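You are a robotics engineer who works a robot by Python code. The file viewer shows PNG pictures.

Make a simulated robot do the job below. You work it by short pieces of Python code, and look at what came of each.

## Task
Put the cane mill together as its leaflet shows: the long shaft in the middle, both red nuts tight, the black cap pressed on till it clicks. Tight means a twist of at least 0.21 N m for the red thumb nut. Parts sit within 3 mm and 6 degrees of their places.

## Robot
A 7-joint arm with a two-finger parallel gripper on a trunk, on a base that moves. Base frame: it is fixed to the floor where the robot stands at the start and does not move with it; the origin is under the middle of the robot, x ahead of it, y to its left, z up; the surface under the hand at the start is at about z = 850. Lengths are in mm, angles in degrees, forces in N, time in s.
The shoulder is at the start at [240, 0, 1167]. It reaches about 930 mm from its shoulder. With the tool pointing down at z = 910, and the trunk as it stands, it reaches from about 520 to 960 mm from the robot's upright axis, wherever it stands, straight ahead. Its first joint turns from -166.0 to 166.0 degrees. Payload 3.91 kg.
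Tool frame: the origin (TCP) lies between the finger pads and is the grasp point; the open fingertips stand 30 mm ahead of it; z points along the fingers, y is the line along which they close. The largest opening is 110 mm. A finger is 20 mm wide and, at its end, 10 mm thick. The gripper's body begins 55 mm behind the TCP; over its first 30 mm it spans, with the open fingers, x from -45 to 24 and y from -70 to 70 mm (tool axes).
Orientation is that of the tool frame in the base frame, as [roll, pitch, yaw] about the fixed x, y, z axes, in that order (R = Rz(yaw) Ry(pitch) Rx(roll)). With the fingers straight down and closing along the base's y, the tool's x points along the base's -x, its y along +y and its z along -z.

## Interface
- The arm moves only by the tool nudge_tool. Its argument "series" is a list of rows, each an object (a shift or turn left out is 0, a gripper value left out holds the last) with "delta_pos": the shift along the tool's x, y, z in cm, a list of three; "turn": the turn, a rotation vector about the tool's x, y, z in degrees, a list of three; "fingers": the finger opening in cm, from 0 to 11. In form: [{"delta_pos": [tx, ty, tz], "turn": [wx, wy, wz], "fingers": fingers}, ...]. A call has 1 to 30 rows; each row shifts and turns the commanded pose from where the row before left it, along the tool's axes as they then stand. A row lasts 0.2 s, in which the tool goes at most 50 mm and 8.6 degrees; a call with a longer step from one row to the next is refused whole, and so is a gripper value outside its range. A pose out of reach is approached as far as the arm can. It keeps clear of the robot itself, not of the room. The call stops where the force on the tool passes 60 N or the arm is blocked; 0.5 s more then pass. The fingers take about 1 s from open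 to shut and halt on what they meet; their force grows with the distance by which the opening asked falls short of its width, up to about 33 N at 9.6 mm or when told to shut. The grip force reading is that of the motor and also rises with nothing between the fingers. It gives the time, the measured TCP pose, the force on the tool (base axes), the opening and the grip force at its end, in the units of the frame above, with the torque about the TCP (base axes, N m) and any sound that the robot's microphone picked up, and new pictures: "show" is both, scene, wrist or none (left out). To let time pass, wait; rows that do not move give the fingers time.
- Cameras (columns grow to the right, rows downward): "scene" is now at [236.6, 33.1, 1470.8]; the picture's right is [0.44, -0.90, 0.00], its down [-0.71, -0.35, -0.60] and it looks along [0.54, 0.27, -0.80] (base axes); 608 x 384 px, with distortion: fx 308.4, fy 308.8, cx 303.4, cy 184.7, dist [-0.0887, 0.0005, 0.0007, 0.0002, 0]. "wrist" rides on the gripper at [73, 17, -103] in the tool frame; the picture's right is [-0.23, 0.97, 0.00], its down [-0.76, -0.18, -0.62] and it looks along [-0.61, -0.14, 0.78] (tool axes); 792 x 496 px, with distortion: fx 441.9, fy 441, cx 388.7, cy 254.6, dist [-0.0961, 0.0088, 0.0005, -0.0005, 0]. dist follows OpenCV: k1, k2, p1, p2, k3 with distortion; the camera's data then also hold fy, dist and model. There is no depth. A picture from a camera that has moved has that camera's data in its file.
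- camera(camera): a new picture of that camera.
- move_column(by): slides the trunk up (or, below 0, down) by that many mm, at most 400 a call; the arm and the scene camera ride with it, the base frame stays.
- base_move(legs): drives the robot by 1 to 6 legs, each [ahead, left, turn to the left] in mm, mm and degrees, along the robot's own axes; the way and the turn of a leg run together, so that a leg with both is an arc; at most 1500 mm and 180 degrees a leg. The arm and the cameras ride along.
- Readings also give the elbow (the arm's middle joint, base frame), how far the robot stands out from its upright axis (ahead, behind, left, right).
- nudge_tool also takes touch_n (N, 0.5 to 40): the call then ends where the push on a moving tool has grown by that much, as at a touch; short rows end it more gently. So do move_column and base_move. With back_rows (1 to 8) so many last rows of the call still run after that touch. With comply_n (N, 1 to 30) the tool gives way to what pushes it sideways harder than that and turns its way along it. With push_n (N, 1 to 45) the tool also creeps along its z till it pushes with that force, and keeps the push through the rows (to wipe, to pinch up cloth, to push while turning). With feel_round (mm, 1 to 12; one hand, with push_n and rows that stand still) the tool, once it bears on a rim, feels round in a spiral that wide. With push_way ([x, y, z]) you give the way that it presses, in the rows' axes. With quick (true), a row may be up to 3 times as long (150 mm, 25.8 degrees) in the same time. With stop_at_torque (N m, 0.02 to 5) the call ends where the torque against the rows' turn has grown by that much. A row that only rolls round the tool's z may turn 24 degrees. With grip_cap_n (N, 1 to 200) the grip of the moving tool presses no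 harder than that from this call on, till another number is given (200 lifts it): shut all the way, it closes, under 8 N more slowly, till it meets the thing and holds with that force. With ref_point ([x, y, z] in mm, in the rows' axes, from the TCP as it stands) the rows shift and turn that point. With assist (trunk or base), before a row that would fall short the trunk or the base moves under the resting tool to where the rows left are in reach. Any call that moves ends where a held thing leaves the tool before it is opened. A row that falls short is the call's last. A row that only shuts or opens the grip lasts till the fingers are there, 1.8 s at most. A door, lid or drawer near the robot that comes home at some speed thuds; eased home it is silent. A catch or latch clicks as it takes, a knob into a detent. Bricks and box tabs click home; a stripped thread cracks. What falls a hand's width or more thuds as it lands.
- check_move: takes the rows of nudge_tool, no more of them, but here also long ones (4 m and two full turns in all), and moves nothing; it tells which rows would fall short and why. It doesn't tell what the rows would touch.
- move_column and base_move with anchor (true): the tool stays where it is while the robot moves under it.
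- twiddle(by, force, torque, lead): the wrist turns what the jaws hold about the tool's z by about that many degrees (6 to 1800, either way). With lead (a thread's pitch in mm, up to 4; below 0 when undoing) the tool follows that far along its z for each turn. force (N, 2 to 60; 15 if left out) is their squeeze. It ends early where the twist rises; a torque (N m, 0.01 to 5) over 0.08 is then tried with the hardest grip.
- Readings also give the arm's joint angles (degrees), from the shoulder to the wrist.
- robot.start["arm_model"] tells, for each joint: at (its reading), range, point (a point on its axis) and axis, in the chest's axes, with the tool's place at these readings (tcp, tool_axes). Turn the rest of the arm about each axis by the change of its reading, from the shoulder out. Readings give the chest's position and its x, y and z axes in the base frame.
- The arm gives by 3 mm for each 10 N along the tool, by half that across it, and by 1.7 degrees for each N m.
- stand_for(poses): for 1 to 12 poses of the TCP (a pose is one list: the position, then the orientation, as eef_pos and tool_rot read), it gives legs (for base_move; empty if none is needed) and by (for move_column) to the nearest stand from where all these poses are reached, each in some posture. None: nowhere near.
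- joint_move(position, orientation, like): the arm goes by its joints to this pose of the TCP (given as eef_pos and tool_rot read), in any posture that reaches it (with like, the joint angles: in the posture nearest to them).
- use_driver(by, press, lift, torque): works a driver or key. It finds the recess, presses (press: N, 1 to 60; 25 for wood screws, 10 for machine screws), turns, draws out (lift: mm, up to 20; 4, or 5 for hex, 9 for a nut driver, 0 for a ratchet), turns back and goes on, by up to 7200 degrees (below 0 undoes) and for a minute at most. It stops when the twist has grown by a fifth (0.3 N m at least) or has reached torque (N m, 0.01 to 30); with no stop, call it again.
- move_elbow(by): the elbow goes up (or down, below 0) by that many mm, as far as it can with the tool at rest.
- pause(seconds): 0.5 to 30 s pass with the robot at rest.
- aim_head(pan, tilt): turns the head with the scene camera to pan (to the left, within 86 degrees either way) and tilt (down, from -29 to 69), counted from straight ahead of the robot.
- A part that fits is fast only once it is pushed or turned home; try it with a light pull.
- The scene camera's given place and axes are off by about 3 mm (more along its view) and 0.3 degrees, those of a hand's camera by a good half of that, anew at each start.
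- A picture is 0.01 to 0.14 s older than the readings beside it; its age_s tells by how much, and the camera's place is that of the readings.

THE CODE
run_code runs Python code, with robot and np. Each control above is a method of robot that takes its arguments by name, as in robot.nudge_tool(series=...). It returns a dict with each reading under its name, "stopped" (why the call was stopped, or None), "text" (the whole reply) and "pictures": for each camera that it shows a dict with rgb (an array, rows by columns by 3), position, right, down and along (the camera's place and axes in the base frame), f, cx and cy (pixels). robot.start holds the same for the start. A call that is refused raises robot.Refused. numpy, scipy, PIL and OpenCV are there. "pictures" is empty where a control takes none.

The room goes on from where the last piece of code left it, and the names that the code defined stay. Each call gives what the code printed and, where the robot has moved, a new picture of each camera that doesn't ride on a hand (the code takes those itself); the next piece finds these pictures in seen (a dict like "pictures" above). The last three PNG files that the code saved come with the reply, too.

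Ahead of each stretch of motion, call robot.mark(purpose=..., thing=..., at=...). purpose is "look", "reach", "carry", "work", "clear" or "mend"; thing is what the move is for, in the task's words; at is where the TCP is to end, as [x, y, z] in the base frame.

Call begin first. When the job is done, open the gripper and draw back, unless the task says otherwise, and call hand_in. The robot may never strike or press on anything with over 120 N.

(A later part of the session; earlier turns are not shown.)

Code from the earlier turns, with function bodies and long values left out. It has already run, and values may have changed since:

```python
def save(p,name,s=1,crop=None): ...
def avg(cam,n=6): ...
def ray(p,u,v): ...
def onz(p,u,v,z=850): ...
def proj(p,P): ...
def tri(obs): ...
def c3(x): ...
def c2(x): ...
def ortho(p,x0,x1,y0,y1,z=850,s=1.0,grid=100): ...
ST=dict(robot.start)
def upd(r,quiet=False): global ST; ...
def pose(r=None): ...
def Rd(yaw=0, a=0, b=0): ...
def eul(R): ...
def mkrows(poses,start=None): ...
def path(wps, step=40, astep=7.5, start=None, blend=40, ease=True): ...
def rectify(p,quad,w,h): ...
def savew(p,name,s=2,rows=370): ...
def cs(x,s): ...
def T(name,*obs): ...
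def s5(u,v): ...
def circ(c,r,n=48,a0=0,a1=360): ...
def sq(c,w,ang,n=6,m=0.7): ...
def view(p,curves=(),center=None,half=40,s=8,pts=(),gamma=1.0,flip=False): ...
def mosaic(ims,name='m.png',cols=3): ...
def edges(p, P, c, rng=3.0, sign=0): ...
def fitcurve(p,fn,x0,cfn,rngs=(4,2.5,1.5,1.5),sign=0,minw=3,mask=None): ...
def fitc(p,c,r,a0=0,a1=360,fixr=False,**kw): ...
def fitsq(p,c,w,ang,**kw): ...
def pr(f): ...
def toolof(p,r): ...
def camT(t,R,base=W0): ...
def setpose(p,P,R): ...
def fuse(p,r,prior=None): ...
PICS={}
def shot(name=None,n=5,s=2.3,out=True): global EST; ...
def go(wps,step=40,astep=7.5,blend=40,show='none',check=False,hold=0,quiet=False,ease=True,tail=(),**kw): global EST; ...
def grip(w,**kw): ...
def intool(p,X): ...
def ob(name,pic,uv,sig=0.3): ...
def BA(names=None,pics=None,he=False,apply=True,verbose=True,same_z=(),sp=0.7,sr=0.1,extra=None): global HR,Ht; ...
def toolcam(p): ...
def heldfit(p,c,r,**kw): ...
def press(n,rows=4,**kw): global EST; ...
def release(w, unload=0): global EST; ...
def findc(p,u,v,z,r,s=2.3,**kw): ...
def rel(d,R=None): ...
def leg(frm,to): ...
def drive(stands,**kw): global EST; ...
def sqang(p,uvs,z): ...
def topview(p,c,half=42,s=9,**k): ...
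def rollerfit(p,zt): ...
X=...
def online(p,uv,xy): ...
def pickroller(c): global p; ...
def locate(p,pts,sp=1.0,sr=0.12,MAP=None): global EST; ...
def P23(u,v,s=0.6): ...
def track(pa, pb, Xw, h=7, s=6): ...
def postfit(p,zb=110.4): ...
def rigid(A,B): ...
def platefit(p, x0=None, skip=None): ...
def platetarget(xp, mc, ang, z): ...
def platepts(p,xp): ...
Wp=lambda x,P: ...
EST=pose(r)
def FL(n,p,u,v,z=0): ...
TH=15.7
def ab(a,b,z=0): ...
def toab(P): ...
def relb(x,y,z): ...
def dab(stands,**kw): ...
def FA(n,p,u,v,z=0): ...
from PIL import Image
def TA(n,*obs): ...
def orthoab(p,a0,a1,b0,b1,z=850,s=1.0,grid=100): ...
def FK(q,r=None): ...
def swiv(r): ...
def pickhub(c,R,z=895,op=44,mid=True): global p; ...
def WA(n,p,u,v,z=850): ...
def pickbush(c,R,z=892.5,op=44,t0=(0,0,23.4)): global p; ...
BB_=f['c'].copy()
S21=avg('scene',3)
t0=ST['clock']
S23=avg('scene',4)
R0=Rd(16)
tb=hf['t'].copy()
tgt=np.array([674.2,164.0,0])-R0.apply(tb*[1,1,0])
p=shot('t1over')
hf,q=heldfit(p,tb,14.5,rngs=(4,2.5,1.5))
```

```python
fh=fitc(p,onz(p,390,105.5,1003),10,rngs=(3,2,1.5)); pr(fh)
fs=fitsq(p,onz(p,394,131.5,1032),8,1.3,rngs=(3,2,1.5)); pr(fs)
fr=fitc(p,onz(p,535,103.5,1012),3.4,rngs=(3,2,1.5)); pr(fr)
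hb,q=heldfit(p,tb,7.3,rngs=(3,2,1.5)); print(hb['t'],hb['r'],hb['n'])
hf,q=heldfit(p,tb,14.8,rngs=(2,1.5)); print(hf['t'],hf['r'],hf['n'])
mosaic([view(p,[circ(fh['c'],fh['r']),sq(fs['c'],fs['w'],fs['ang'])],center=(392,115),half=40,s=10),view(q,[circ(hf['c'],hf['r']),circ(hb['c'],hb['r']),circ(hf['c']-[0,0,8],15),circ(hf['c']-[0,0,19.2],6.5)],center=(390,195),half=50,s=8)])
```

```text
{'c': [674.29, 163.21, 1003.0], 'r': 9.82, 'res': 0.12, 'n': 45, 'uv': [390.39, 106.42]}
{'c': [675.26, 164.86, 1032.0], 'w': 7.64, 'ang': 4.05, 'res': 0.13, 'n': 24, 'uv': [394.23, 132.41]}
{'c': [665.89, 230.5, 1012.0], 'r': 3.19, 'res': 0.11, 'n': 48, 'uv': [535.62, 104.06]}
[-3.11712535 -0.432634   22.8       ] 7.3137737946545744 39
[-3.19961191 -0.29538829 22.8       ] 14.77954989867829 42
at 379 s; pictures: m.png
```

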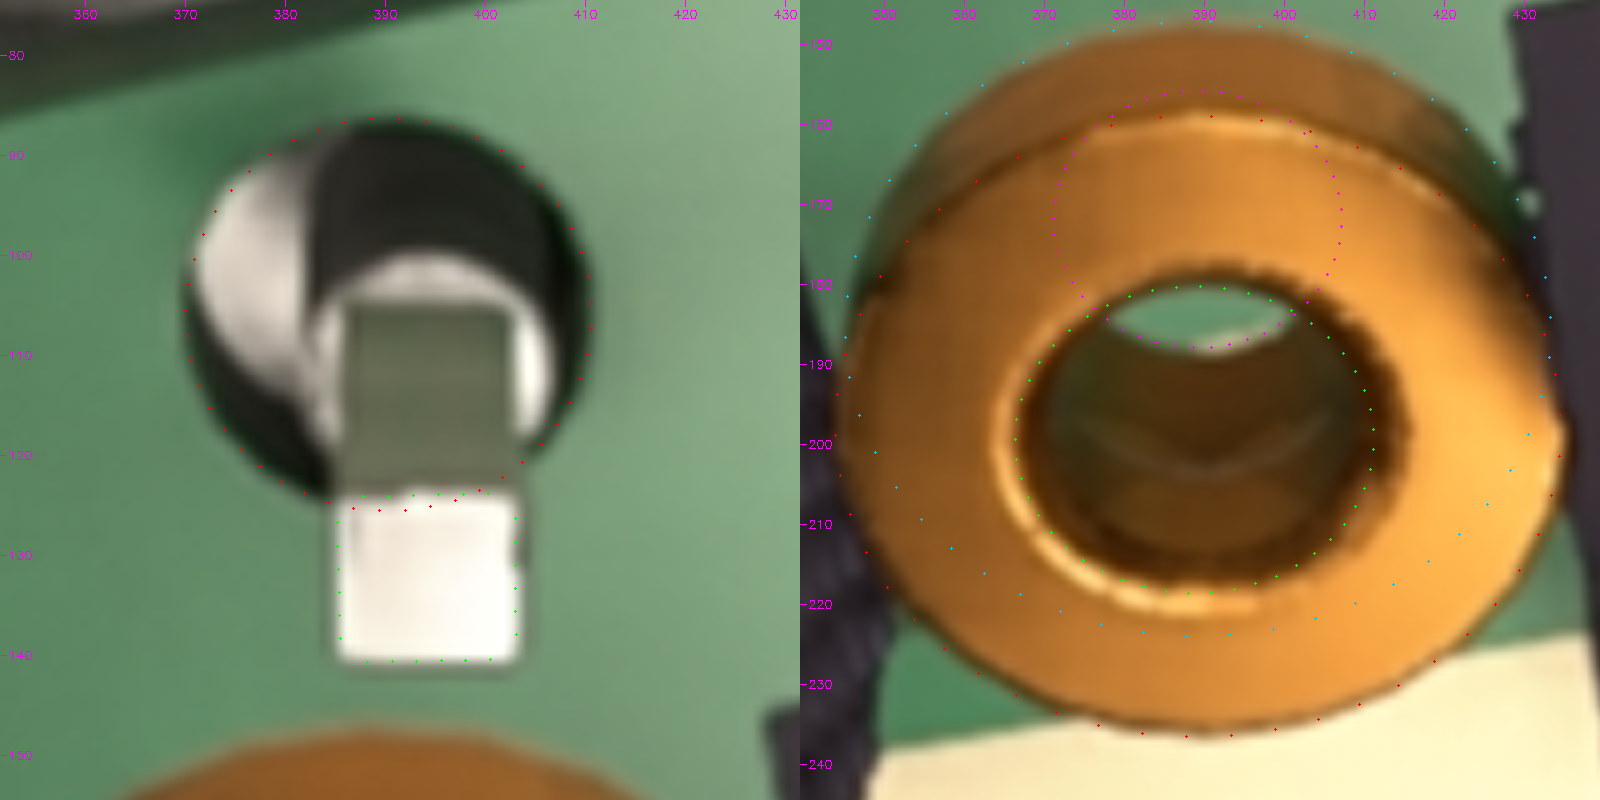

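```python
tb=np.array([-3.15,-0.35,22.8]); TIP=fs['c'].copy(); HOLE=fh['c'].copy(); REF={'rodL':fr['c'].copy()}
pR=fitsq(p,onz(p,cs(405,2.3),cs(427,2.3),1032),8,31,rngs=(3,2,1.5)); pr(pR); REF['tipR']=pR['c'].copy()
Rc=EST[1]; off=R0.apply(tb+[0,0,19.2])
r=go([([TIP[0]-off[0],TIP[1]-off[1],1077.5],R0)],step=14)
p=shot('t1low')
fr2=fitc(p,REF['rodL'],3.2,rngs=(4,2,1.5)); pr(fr2)
pR2=fitsq(p,REF['tipR'],7.7,pR['ang'],rngs=(4,2,1.5)); pr(pR2)
bot=p['tp']+p['tR'].apply(tb+[0,0,19.2]); print('bottom',bot.round(2),'tip',(TIP+fr2['c']-REF['rodL']).round(2),(TIP+pR2['c']-REF['tipR']).round(2))
```

```text
{'c': [705.8, 62.15, 1032.0], 'w': 7.46, 'ang': 30.62, 'res': 0.26, 'n': 24, 'uv': [175.64, 185.8]}
t 380.2 pos [672.1, 162.8, 1076.1] rot [179.7, 0.1, -164.0] F [0.0, 0.0, -0.1] T [-0.02, 0.01, -0.03] op 28.8 gf 32.9 
   J [101.3, 100.8, -73.9, 134.8, 109.2, -93.3, 32.5] elb [408.9, -82.9, 1245.6] base [133.2, 215.2, 12.8] chestz 1170.3 | stopped: None | joints allow a turn about the tool's z of: [70.0, -210.0]
shot t1low tool [ 671.92  163.3  1076.63] [179.76, 0.04, -163.99]
{'c': [666.22, 230.42, 1012.0], 'r': 3.16, 'res': 0.06, 'n': 48, 'uv': [555.06, 134.43]}
{'c': [706.5, 60.81, 1032.0], 'w': 7.4, 'ang': 31.06, 'res': 0.3, 'n': 24, 'uv': [136.02, 228.95]}
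bottom [ 675.02  164.01 1034.63] tip [ 675.59  164.78 1032.  ] [ 675.95  163.53 1032.  ]
at 380 s; pictures: scene, w.png
```

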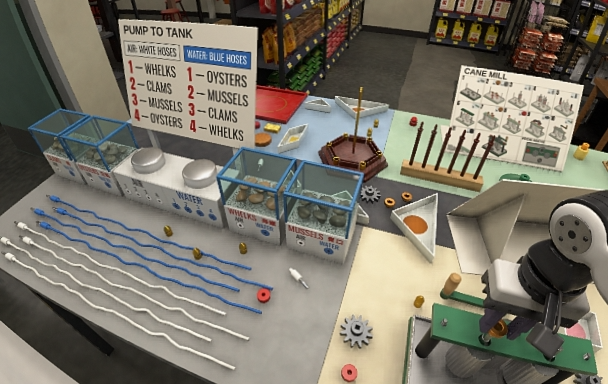

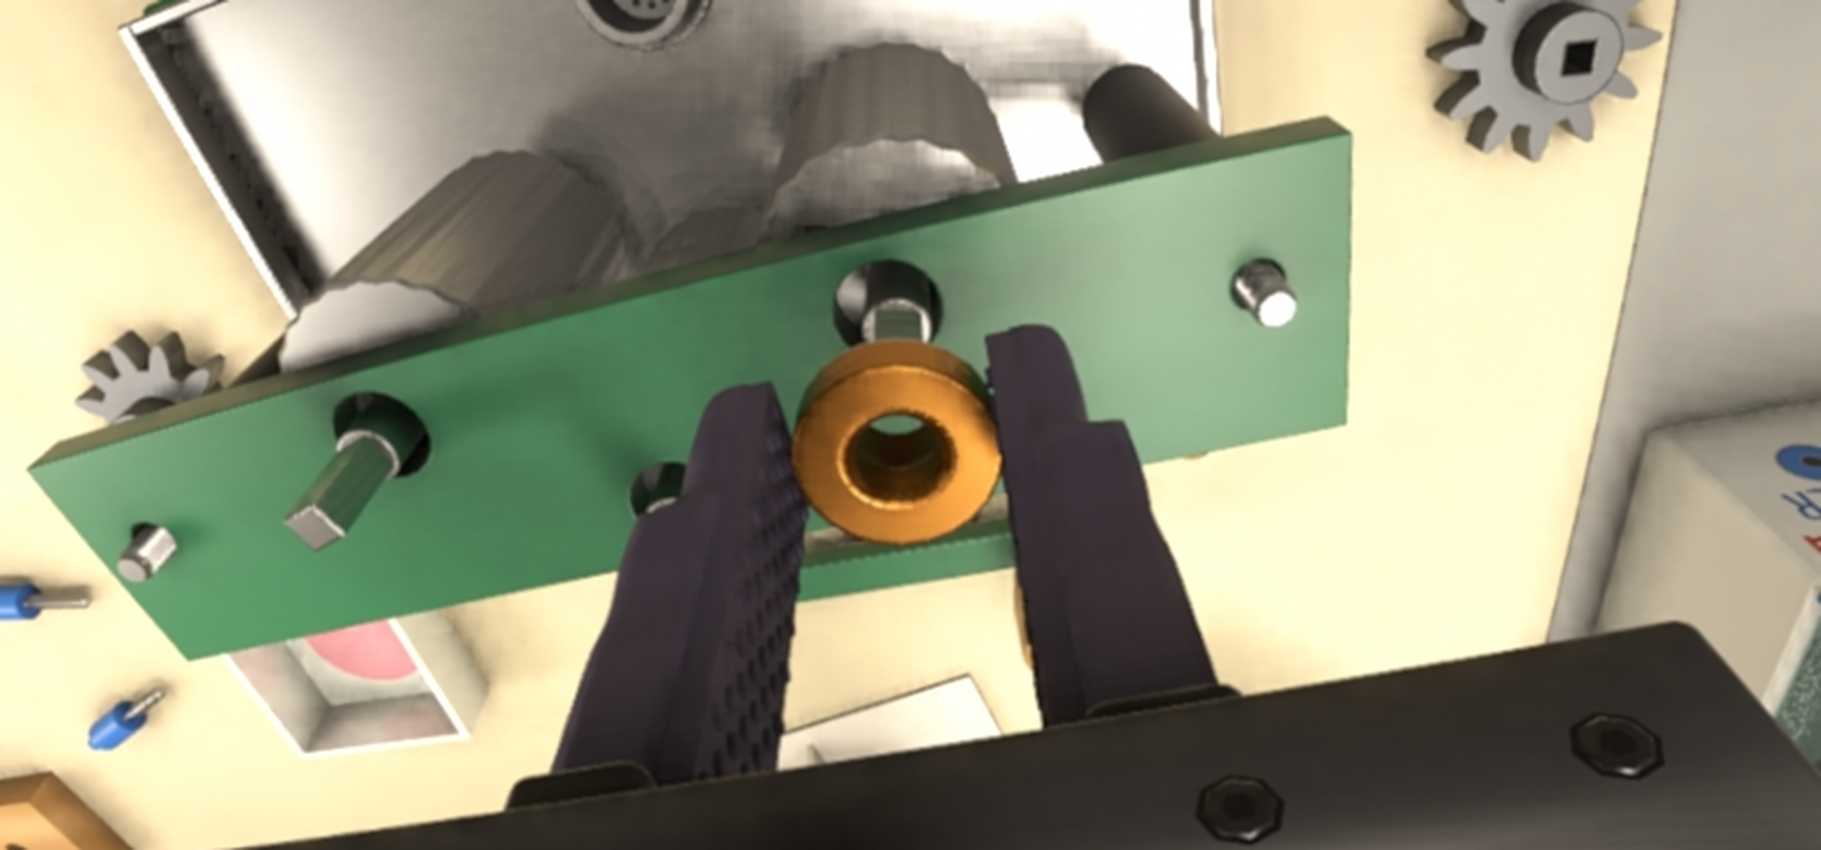

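```python
robot.mark(purpose="work",thing="bush",at=[float(EST[0][0]),float(EST[0][1]),1033.8])
P0=EST[0].copy(); Rc=EST[1]
r=go([(P0+[0.5,0.2,-3],Rc),(P0+[0.4,0.1,-8],Rc),(P0+[-0.4,-1.5,-21],Rc),(P0+[-0.4,-1.5,-44.5],Rc)],step=3.5,blend=0,ease=False,touch_n=12)
p=shot('t1in')
```

```text
t 383.1 pos [672.7, 163.0, 1033.2] rot [179.6, 0.1, -164.0] F [-0.2, 1.1, 2.4] T [0.07, -0.05, 0.0] op 28.8 gf 33.3 
   J [101.3, 97.6, -80.2, 136.9, 102.5, -90.9, 33.2] elb [410.9, -88.5, 1221.1] base [133.2, 215.2, 12.8] chestz 1170.4 | stopped: None | joints allow a turn about the tool's z of: [120.0, -200.0]
shot t1in tool [ 672.07  162.67 1033.29] [179.67, 0.06, -164.02]
at 383 s; pictures: scene, w.png
```

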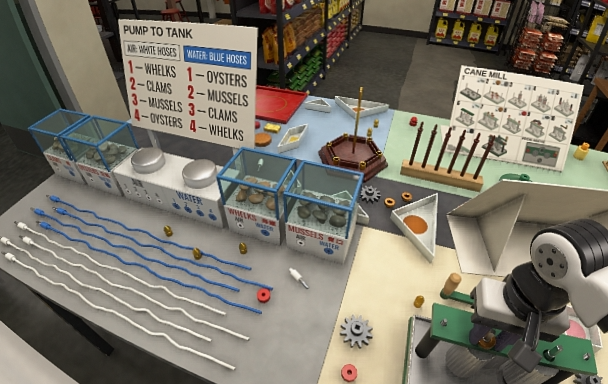

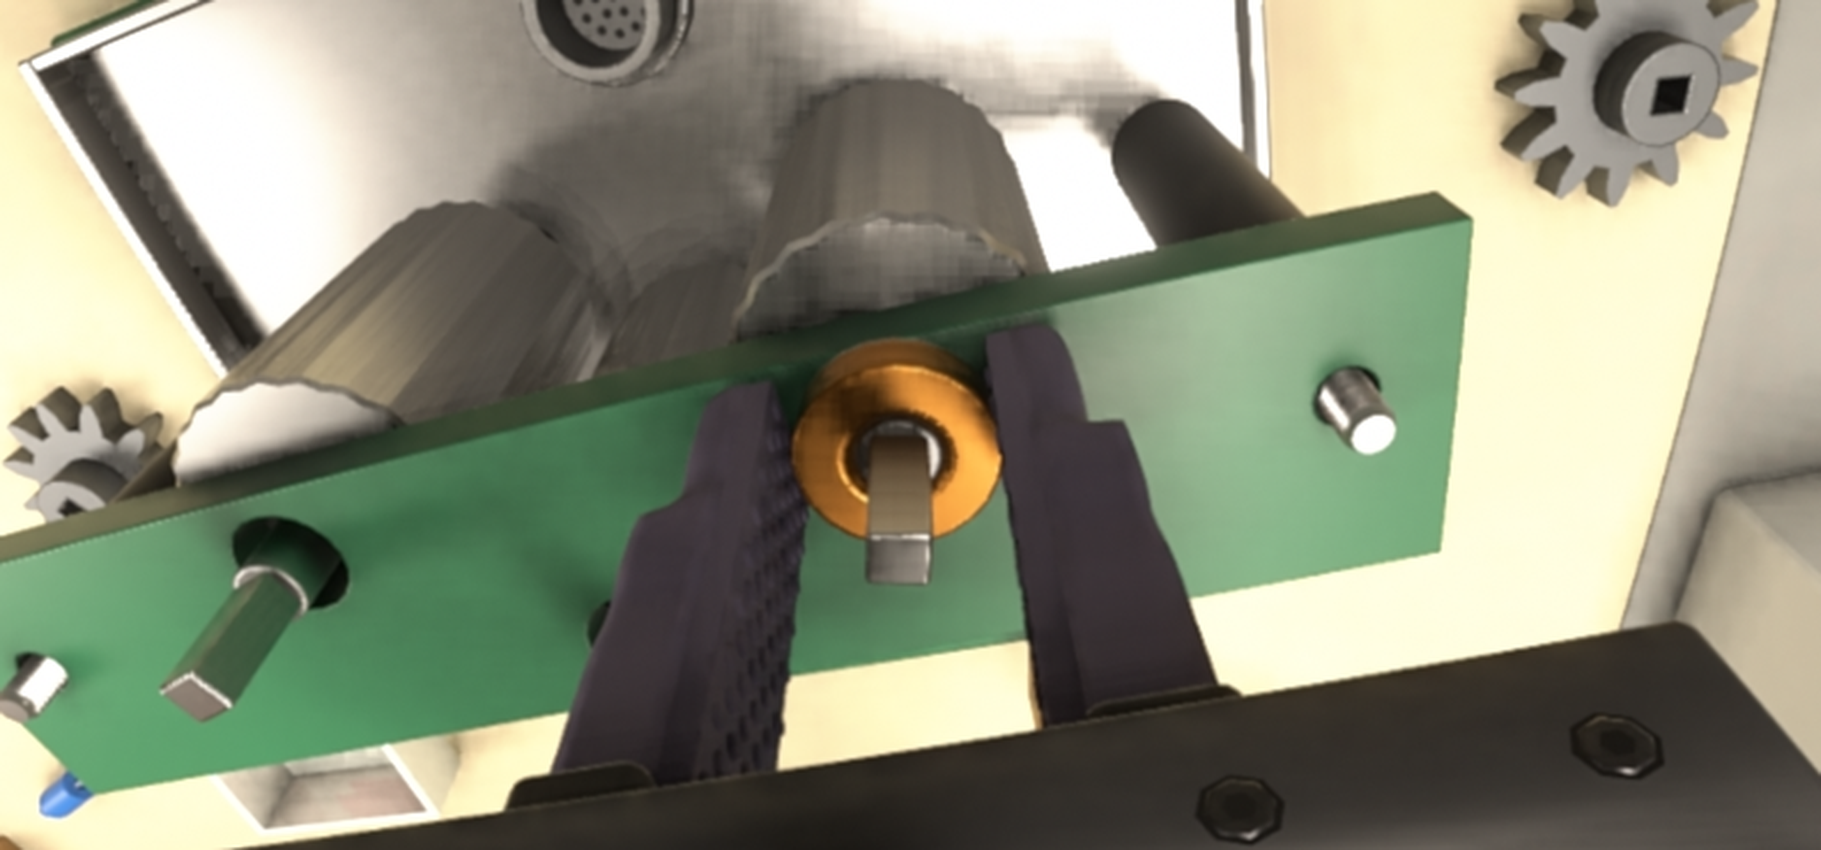

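```python
r=press(9,3)
p=shot('t1press',out=False)
r=release(42,unload=2.5)
p=shot('t1rel')
f=fitc(p,p['tp']+p['tR'].apply([-3.15,-0.35,0])*[1,1,0]+[0,0,1011-p['tp'][2]],14.8,rngs=(4,2,1.5)); pr(f)
```

```text
t 383.8 pos [672.7, 162.9, 1033.2] rot [179.6, 0.2, -164.0] F [-0.8, 0.5, 8.6] T [0.08, 0.0, 0.0] op 28.8 gf 32.6 
   J [101.3, 97.5, -80.2, 136.9, 102.4, -90.9, 33.2] elb [410.9, -88.5, 1221.1] base [133.2, 215.2, 12.8] chestz 1170.5 | stopped: None | mean force: [0.05, 0.14, 7.13] joints allow a turn about the tool's z of: [130.0, -200.0]
shot t1press tool [ 672.35  162.87 1033.54] [179.66, 0.14, -164.02]
t 385.3 pos [671.0, 163.5, 1032.6] rot [179.6, 0.1, -164.0] F [0.4, 0.4, 1.0] T [-0.05, 0.04, -0.01] op 41.9 gf 0.4 
   J [101.3, 97.5, -80.2, 137.1, 102.4, -90.9, 33.4] elb [410.9, -88.5, 1221.1] base [133.2, 215.2, 12.8] chestz 1170.3 | stopped: None | joints allow a turn about the tool's z of: [130.0, -200.0]
shot t1rel tool [ 671.59  163.31 1032.71] [179.68, 0.1, -164.02]
{'c': [674.64, 163.86, 1011.0], 'r': 14.46, 'res': 0.2, 'n': 43, 'uv': [388.76, 201.64]}
at 385 s; pictures: scene, w.png
```

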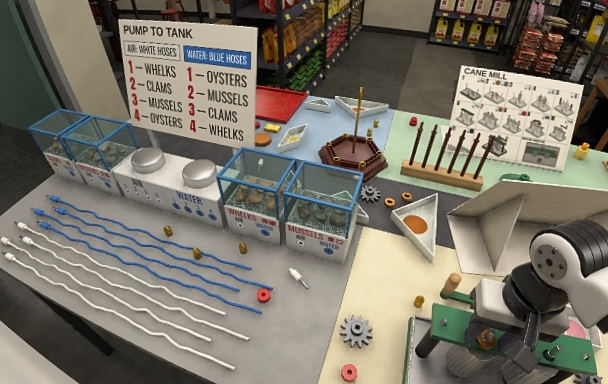

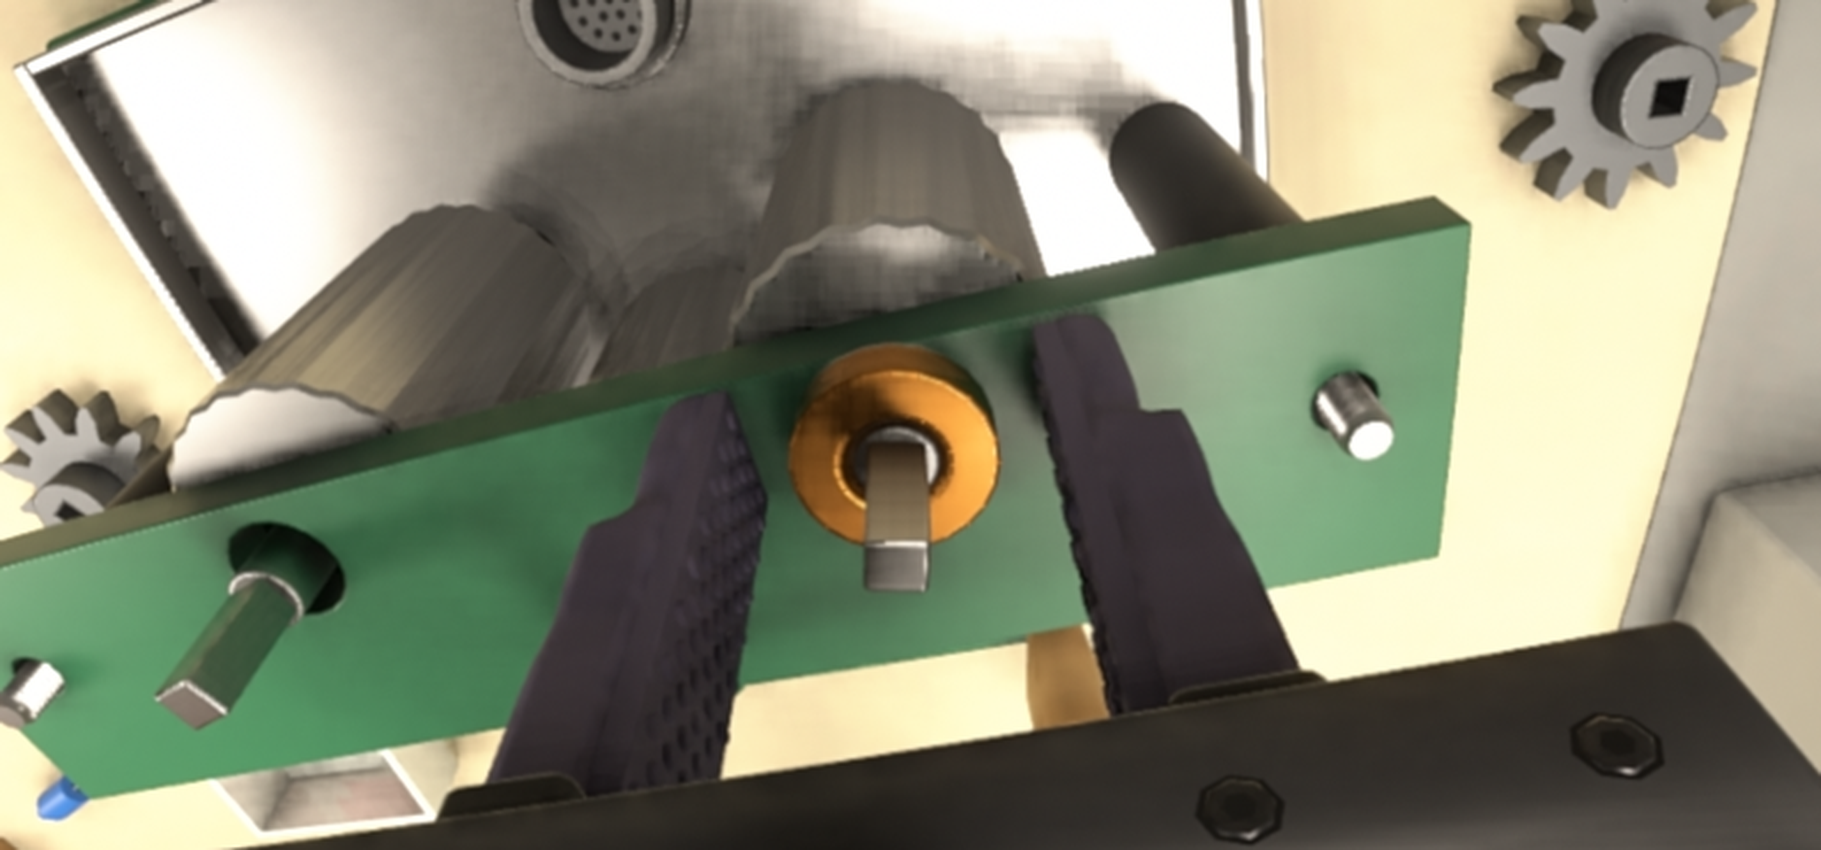

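```python
RN=Rd(TH)
robot.mark(purpose="reach",thing="bush",at=[float(BB_[0]),float(BB_[1]),892.5])
P0=EST[0].copy()
r=go([([P0[0],P0[1],1112],R0,42),(ab(1085,150,1112),RN,42),([BB_[0],BB_[1],975],RN,42)],step=45,blend=50)
p=shot('t2pick')
pts,tcp,Rt=FK(ST['joint angles']); print([toab(x).round() for x in pts],toab(tcp).round())
f=fitc(p,BB_,14.5,rngs=(9,5,2.5,1.5)); pr(f); print(toab(f['c']))
```

```text
t 389.0 pos [1015.7, 450.5, 970.9] rot [-179.8, -0.1, -164.1] F [0.3, -0.6, 0.2] T [-0.02, 0.0, 0.03] op 42.0 gf 0.1 
   J [23.5, 94.8, -98.2, 53.4, 98.7, -86.5, 26.1] elb [724.8, 235.0, 1195.2] base [133.2, 215.2, 12.8] chestz 1167.7 | stopped: None | joints allow a turn about the tool's z of: [150.0, -190.0]
shot t2pick tool [1015.67  450.1   971.34] [-179.8, -0.15, -164.11]
[array([ 425.,  158., 1268.]), array([ 425.,  158., 1168.]), array([ 522.,  110., 1177.]), array([ 763.,   30., 1193.]), array([ 881.,   50., 1191.]), array([1100.,  159., 1175.]), array([1100.,  159., 1105.])] [1100.  158.  970.]
{'c': [1014.45, 449.86, 869.2], 'r': 14.51, 'res': 0.21, 'n': 48, 'uv': [388.6, 103.28]}
[1098.33237368  158.56686841  869.2       ]
at 389 s; pictures: scene, w.png
```

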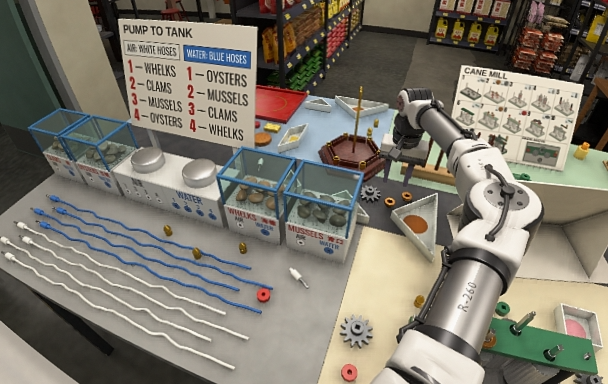

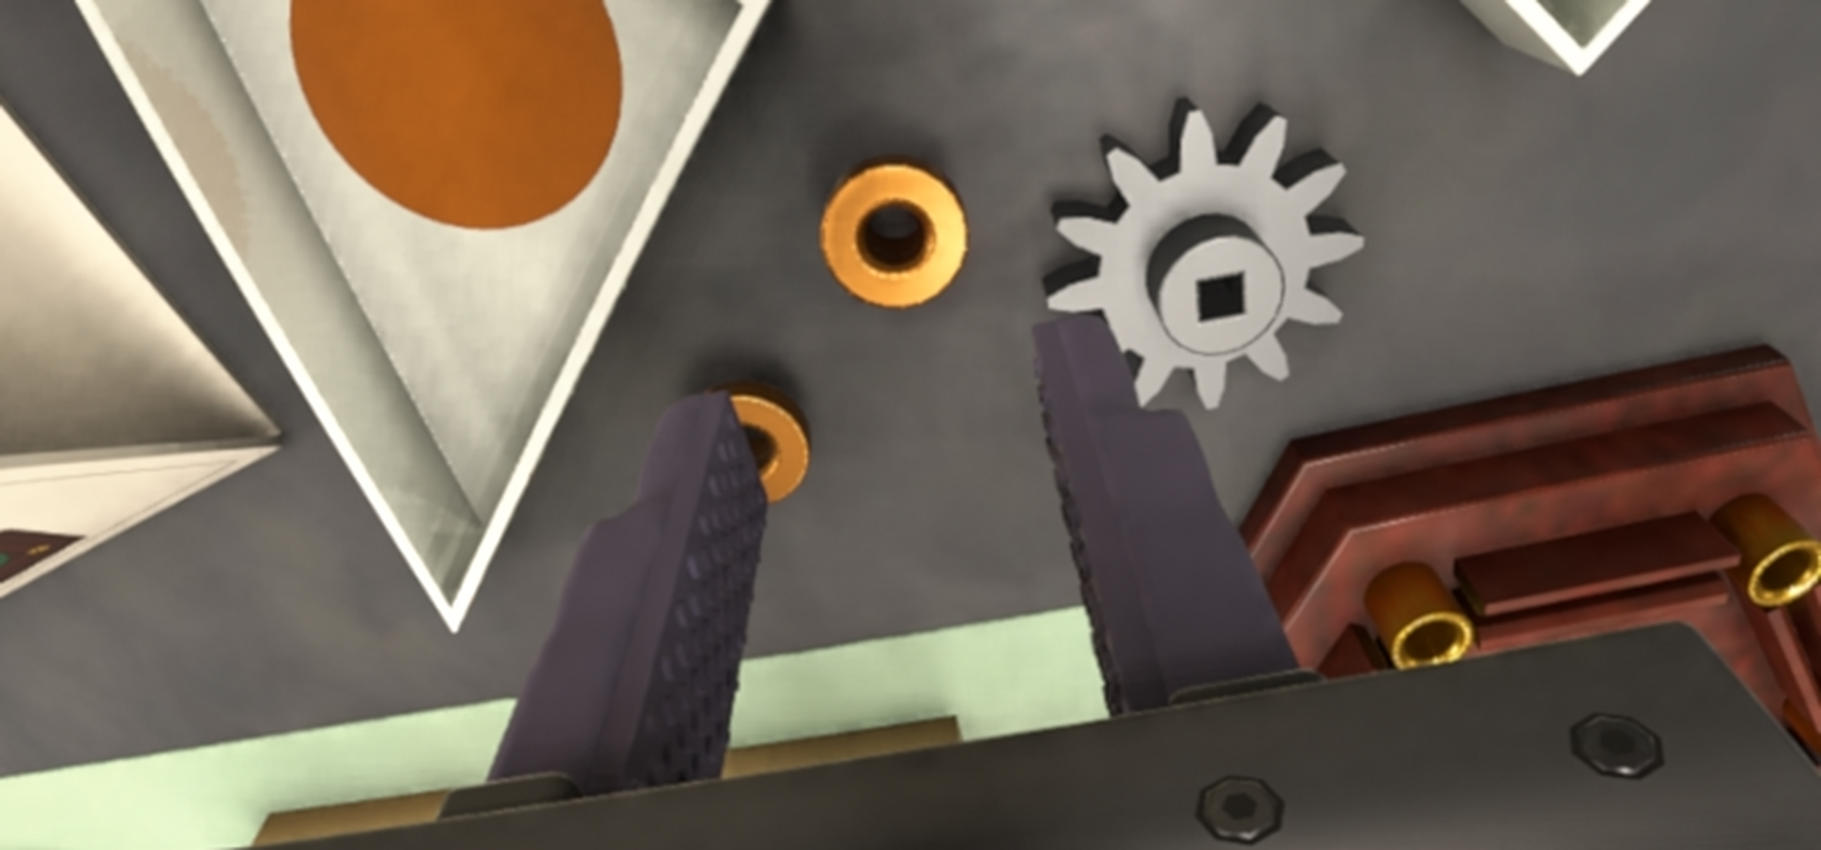

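```python
Bc=f['c'].copy(); fg=findc(p,1221,296,876.5,12.8); GP=fg['c'].copy(); print('gear',toab(GP))
def pickbush(c,R,z=892.5,op=42):
    global p
    zt=R.apply([0,0,1.]); P=np.array([c[0],c[1],869.2])-zt*(z-869.2)
    r=go([(P-zt*28,R,op),(P,None,op)],step=25,blend=10)
    p=shot('pre',out=False)
    best=None
    for d in ([0,0],[2.5,0],[-2.5,0],[0,2.5],[0,-2.5]):
        c0=p['tp']+p['tR'].apply([d[0],d[1],23.4]); c0[2]=869.2
        f=fitc(p,c0,14.6,rngs=(5,3,2,1.5)); sc=f['n']-20*abs(f['r']-14.6)-20*f['res']
        if best is None or sc>best[0]: best=(sc,f)
    f=best[1]; pr(f); t=intool(p,f['c']); print(t)
    if not(np.abs(t[:2]).max()<4 and f['n']>35 and abs(f['r']-14.6)<0.6):
        savew(p,'w.png',2.3); raise Exception('bush not between the fingers')
    r=grip(0); assert 25<r['opening']<30
    return t
t=pickbush(Bc,RN); tb=np.array([t[0],-0.35,t[2]])
tgt=np.array([718.2,123.0,0])-R0.apply(tb*[1,1,0])
robot.mark(purpose="carry",thing="bush",at=[float(tgt[0]),float(tgt[1]),1034.0])
r=go([(Bc+[0,0,200],RN),(ab(980,90,1155),RN),([tgt[0],tgt[1],1158],R0),([tgt[0],tgt[1],1140],R0)],step=45,blend=50)
p=shot('t2over')
hf,q=heldfit(p,tb,14.7,rngs=(4,2.5,1.5)); print(hf['t'],hf['r'],hf['n'])
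Image.fromarray(view(p,[circ([718.2,123,1003],10),circ([718.2,123,1065],3),circ([718.2,123,1009],6)],center=(390,130),half=(130,110),s=5)).save('a.png')
```

```text
{'c': [1019.88, 516.52, 876.5], 'r': 12.42, 'res': 0.18, 'n': 48, 'uv': [530.33, 128.48]}
gear [1121.59754314  221.27465092  876.5       ]
t 390.3 pos [1014.5, 451.7, 893.9] rot [-179.9, -0.1, -164.5] F [-0.7, 0.8, 0.7] T [0.02, 0.01, -0.01] op 42.0 gf 0.1 
   J [22.5, 88.4, -100.6, 51.7, 95.3, -80.8, 26.3] elb [727.7, 240.7, 1152.5] base [133.2, 215.2, 12.8] chestz 1170.1 | stopped: None | joints allow a turn about the tool's z of: [150.0, -190.0]
shot pre tool [1014.41  451.37  893.89] [-179.91, -0.1, -164.46]
{'c': [1014.16, 449.93, 869.2], 'r': 14.71, 'res': 0.25, 'n': 46, 'uv': [383.72, 188.05]}
[ 0.57940712 -1.27768839 24.68830627]
t 391.5 pos [1014.6, 451.5, 894.4] rot [179.9, -0.1, -164.3] F [-1.0, 0.0, 0.7] T [-0.03, 0.0, 0.02] op 26.8 gf 32.9 
   J [22.5, 88.3, -100.4, 51.6, 95.3, -80.9, 26.1] elb [727.7, 240.7, 1152.5] base [133.2, 215.2, 12.8] chestz 1170.1 | stopped: None | mean force: [-0.13, -0.22, -0.05] joints allow a turn about the tool's z of: [150.0, -190.0]
t 395.1 pos [719.9, 120.3, 1137.2] rot [179.8, 0.0, -163.9] F [-0.3, 0.4, -0.3] T [0.0, 0.0, -0.02] op 26.8 gf 32.4 
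   J [98.6, 103.5, -69.4, 120.3, 112.7, -100.1, 23.0] elb [426.1, -74.5, 1264.6] base [133.3, 215.2, 12.8] chestz 1169.9 | stopped: None | joints allow a turn about the tool's z of: [50.0, -200.0]
shot t2over tool [ 719.31  120.18 1137.52] [179.76, -0.01, -163.96]
[ 5.31237365e-02 -2.04812487e-02  2.46883063e+01] 14.847625762391244 38
at 395 s; pictures: scene, w.png, a.png
```

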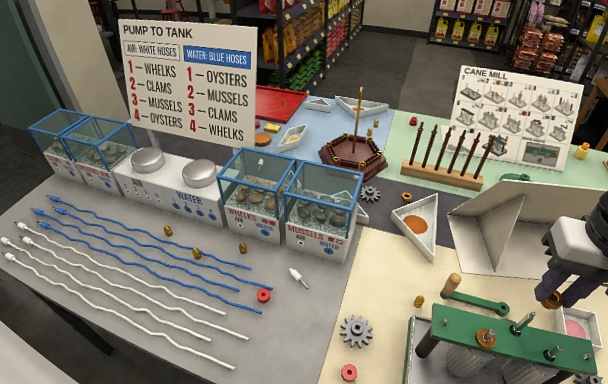

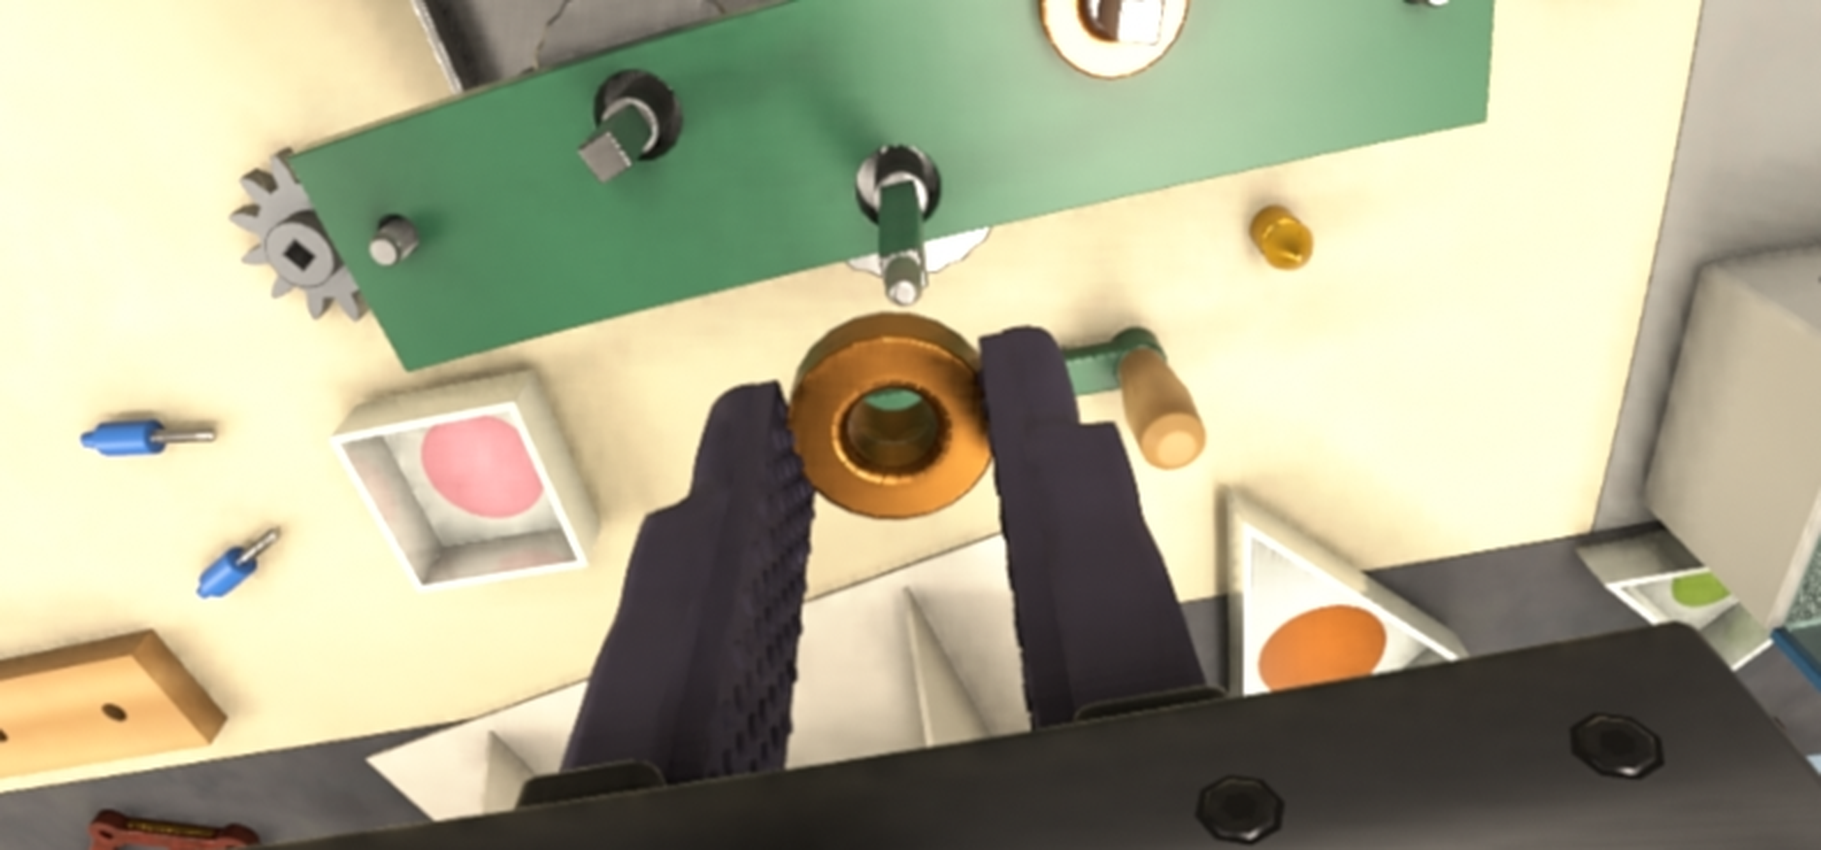

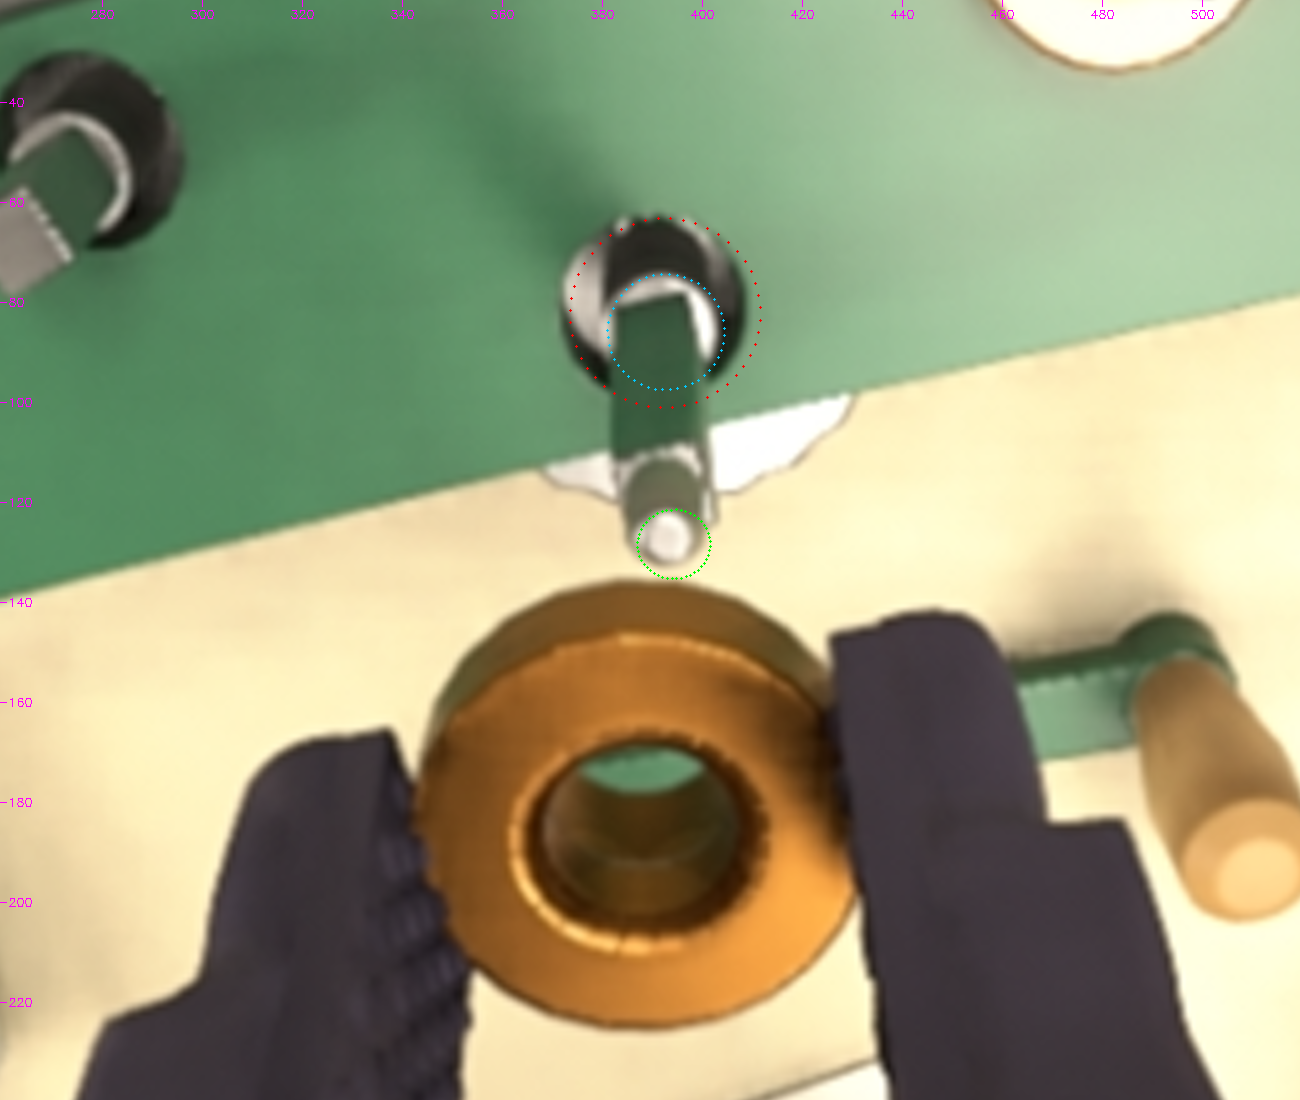

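```python
fh=fitc(p,onz(p,390,81,1003),9.85,rngs=(3,2,1.5)); pr(fh); HOLE=fh['c'].copy()
TIP=onz(p,393.2,126.8,1065); print('tip',TIP.round(2))
fR=findc(p,638,115,1003,9.85,rngs=(3,2,1.5)); HR_=fR['c'].copy()
pR=fitsq(p,onz(p,cs(606,2.3),cs(157,2.3),1032),7.6,31,rngs=(3,2,1.5)); pr(pR); print('R tip - hole',(pR['c']-HR_).round(2))
hb,q=heldfit(p,hf['t'],7.3,rngs=(3,2,1.5)); print(hb['t'],hb['r'],hb['n'])
tb=np.array([(hf['t'][0]+hb['t'][0])/2,(hf['t'][1]+hb['t'][1])/2,hf['t'][2]]); print(tb)
mosaic([view(p,[circ(fh['c'],fh['r']),circ(TIP,2),circ(TIP-[0,0,1],3),sq(TIP-[0,0,10.5],8,16.3),circ([HOLE[0],HOLE[1],1009],6)],center=(392,100),half=40,s=10),view(q,[circ(hf['c'],hf['r']),circ(hb['c'],hb['r']),circ(hf['c']-[0,0,8],15),circ(hf['c']-[0,0,19.2],6.5)],center=(390,190),half=50,s=8)])
pOver=p
off=R0.apply(tb+[0,0,19.2]); aim=(TIP*0.7+HOLE*0.3)
r=go([([aim[0]-off[0],aim[1]-off[1],1118],R0),([aim[0]-off[0],aim[1]-off[1],1102],R0)],step=14,blend=4)
p=shot('t2low')
def plcorr(pa,pb,pts,h=7):
    # shift and scale of the scene as seen from pb's assumed pose, from patches on known heights
    out={}
    for n,Xw in pts.items():
        uv,m,d=track(pa,pb,np.array(Xw,float),h); out[n]=uv; print(n,round(m,2),d.round(2))
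    return out
```

```text
{'c': [717.96, 121.77, 1003.0], 'r': 9.77, 'res': 0.27, 'n': 37, 'uv': [390.27, 81.99]}
tip [ 717.51  122.49 1065.  ]
{'c': [703.99, 63.49, 1003.0], 'r': 9.83, 'res': 0.14, 'n': 40, 'uv': [276.93, 50.03]}
{'c': [705.13, 62.9, 1032.0], 'w': 7.5, 'ang': 31.95, 'res': 0.26, 'n': 24, 'uv': [262.97, 68.11]}
R tip - hole [ 1.14 -0.59 29.  ]
[2.30922080e-01 7.83089551e-03 2.46883063e+01] 7.61901906918855 36
[ 1.42022908e-01 -6.32517658e-03  2.46883063e+01]
t 396.3 pos [716.8, 122.6, 1102.1] rot [179.9, 0.0, -163.9] F [0.1, -1.1, -0.9] T [-0.03, -0.02, -0.02] op 26.8 gf 32.7 
   J [98.9, 100.6, -73.0, 123.3, 108.6, -97.9, 24.2] elb [425.2, -81.9, 1248.2] base [133.2, 215.2, 12.8] chestz 1169.9 | stopped: None | joints allow a turn about the tool's z of: [80.0, -200.0]
shot t2low tool [ 716.91  122.34 1102.2 ] [179.81, -0.01, -163.91]
at 396 s; pictures: scene, m.png, w.png
```

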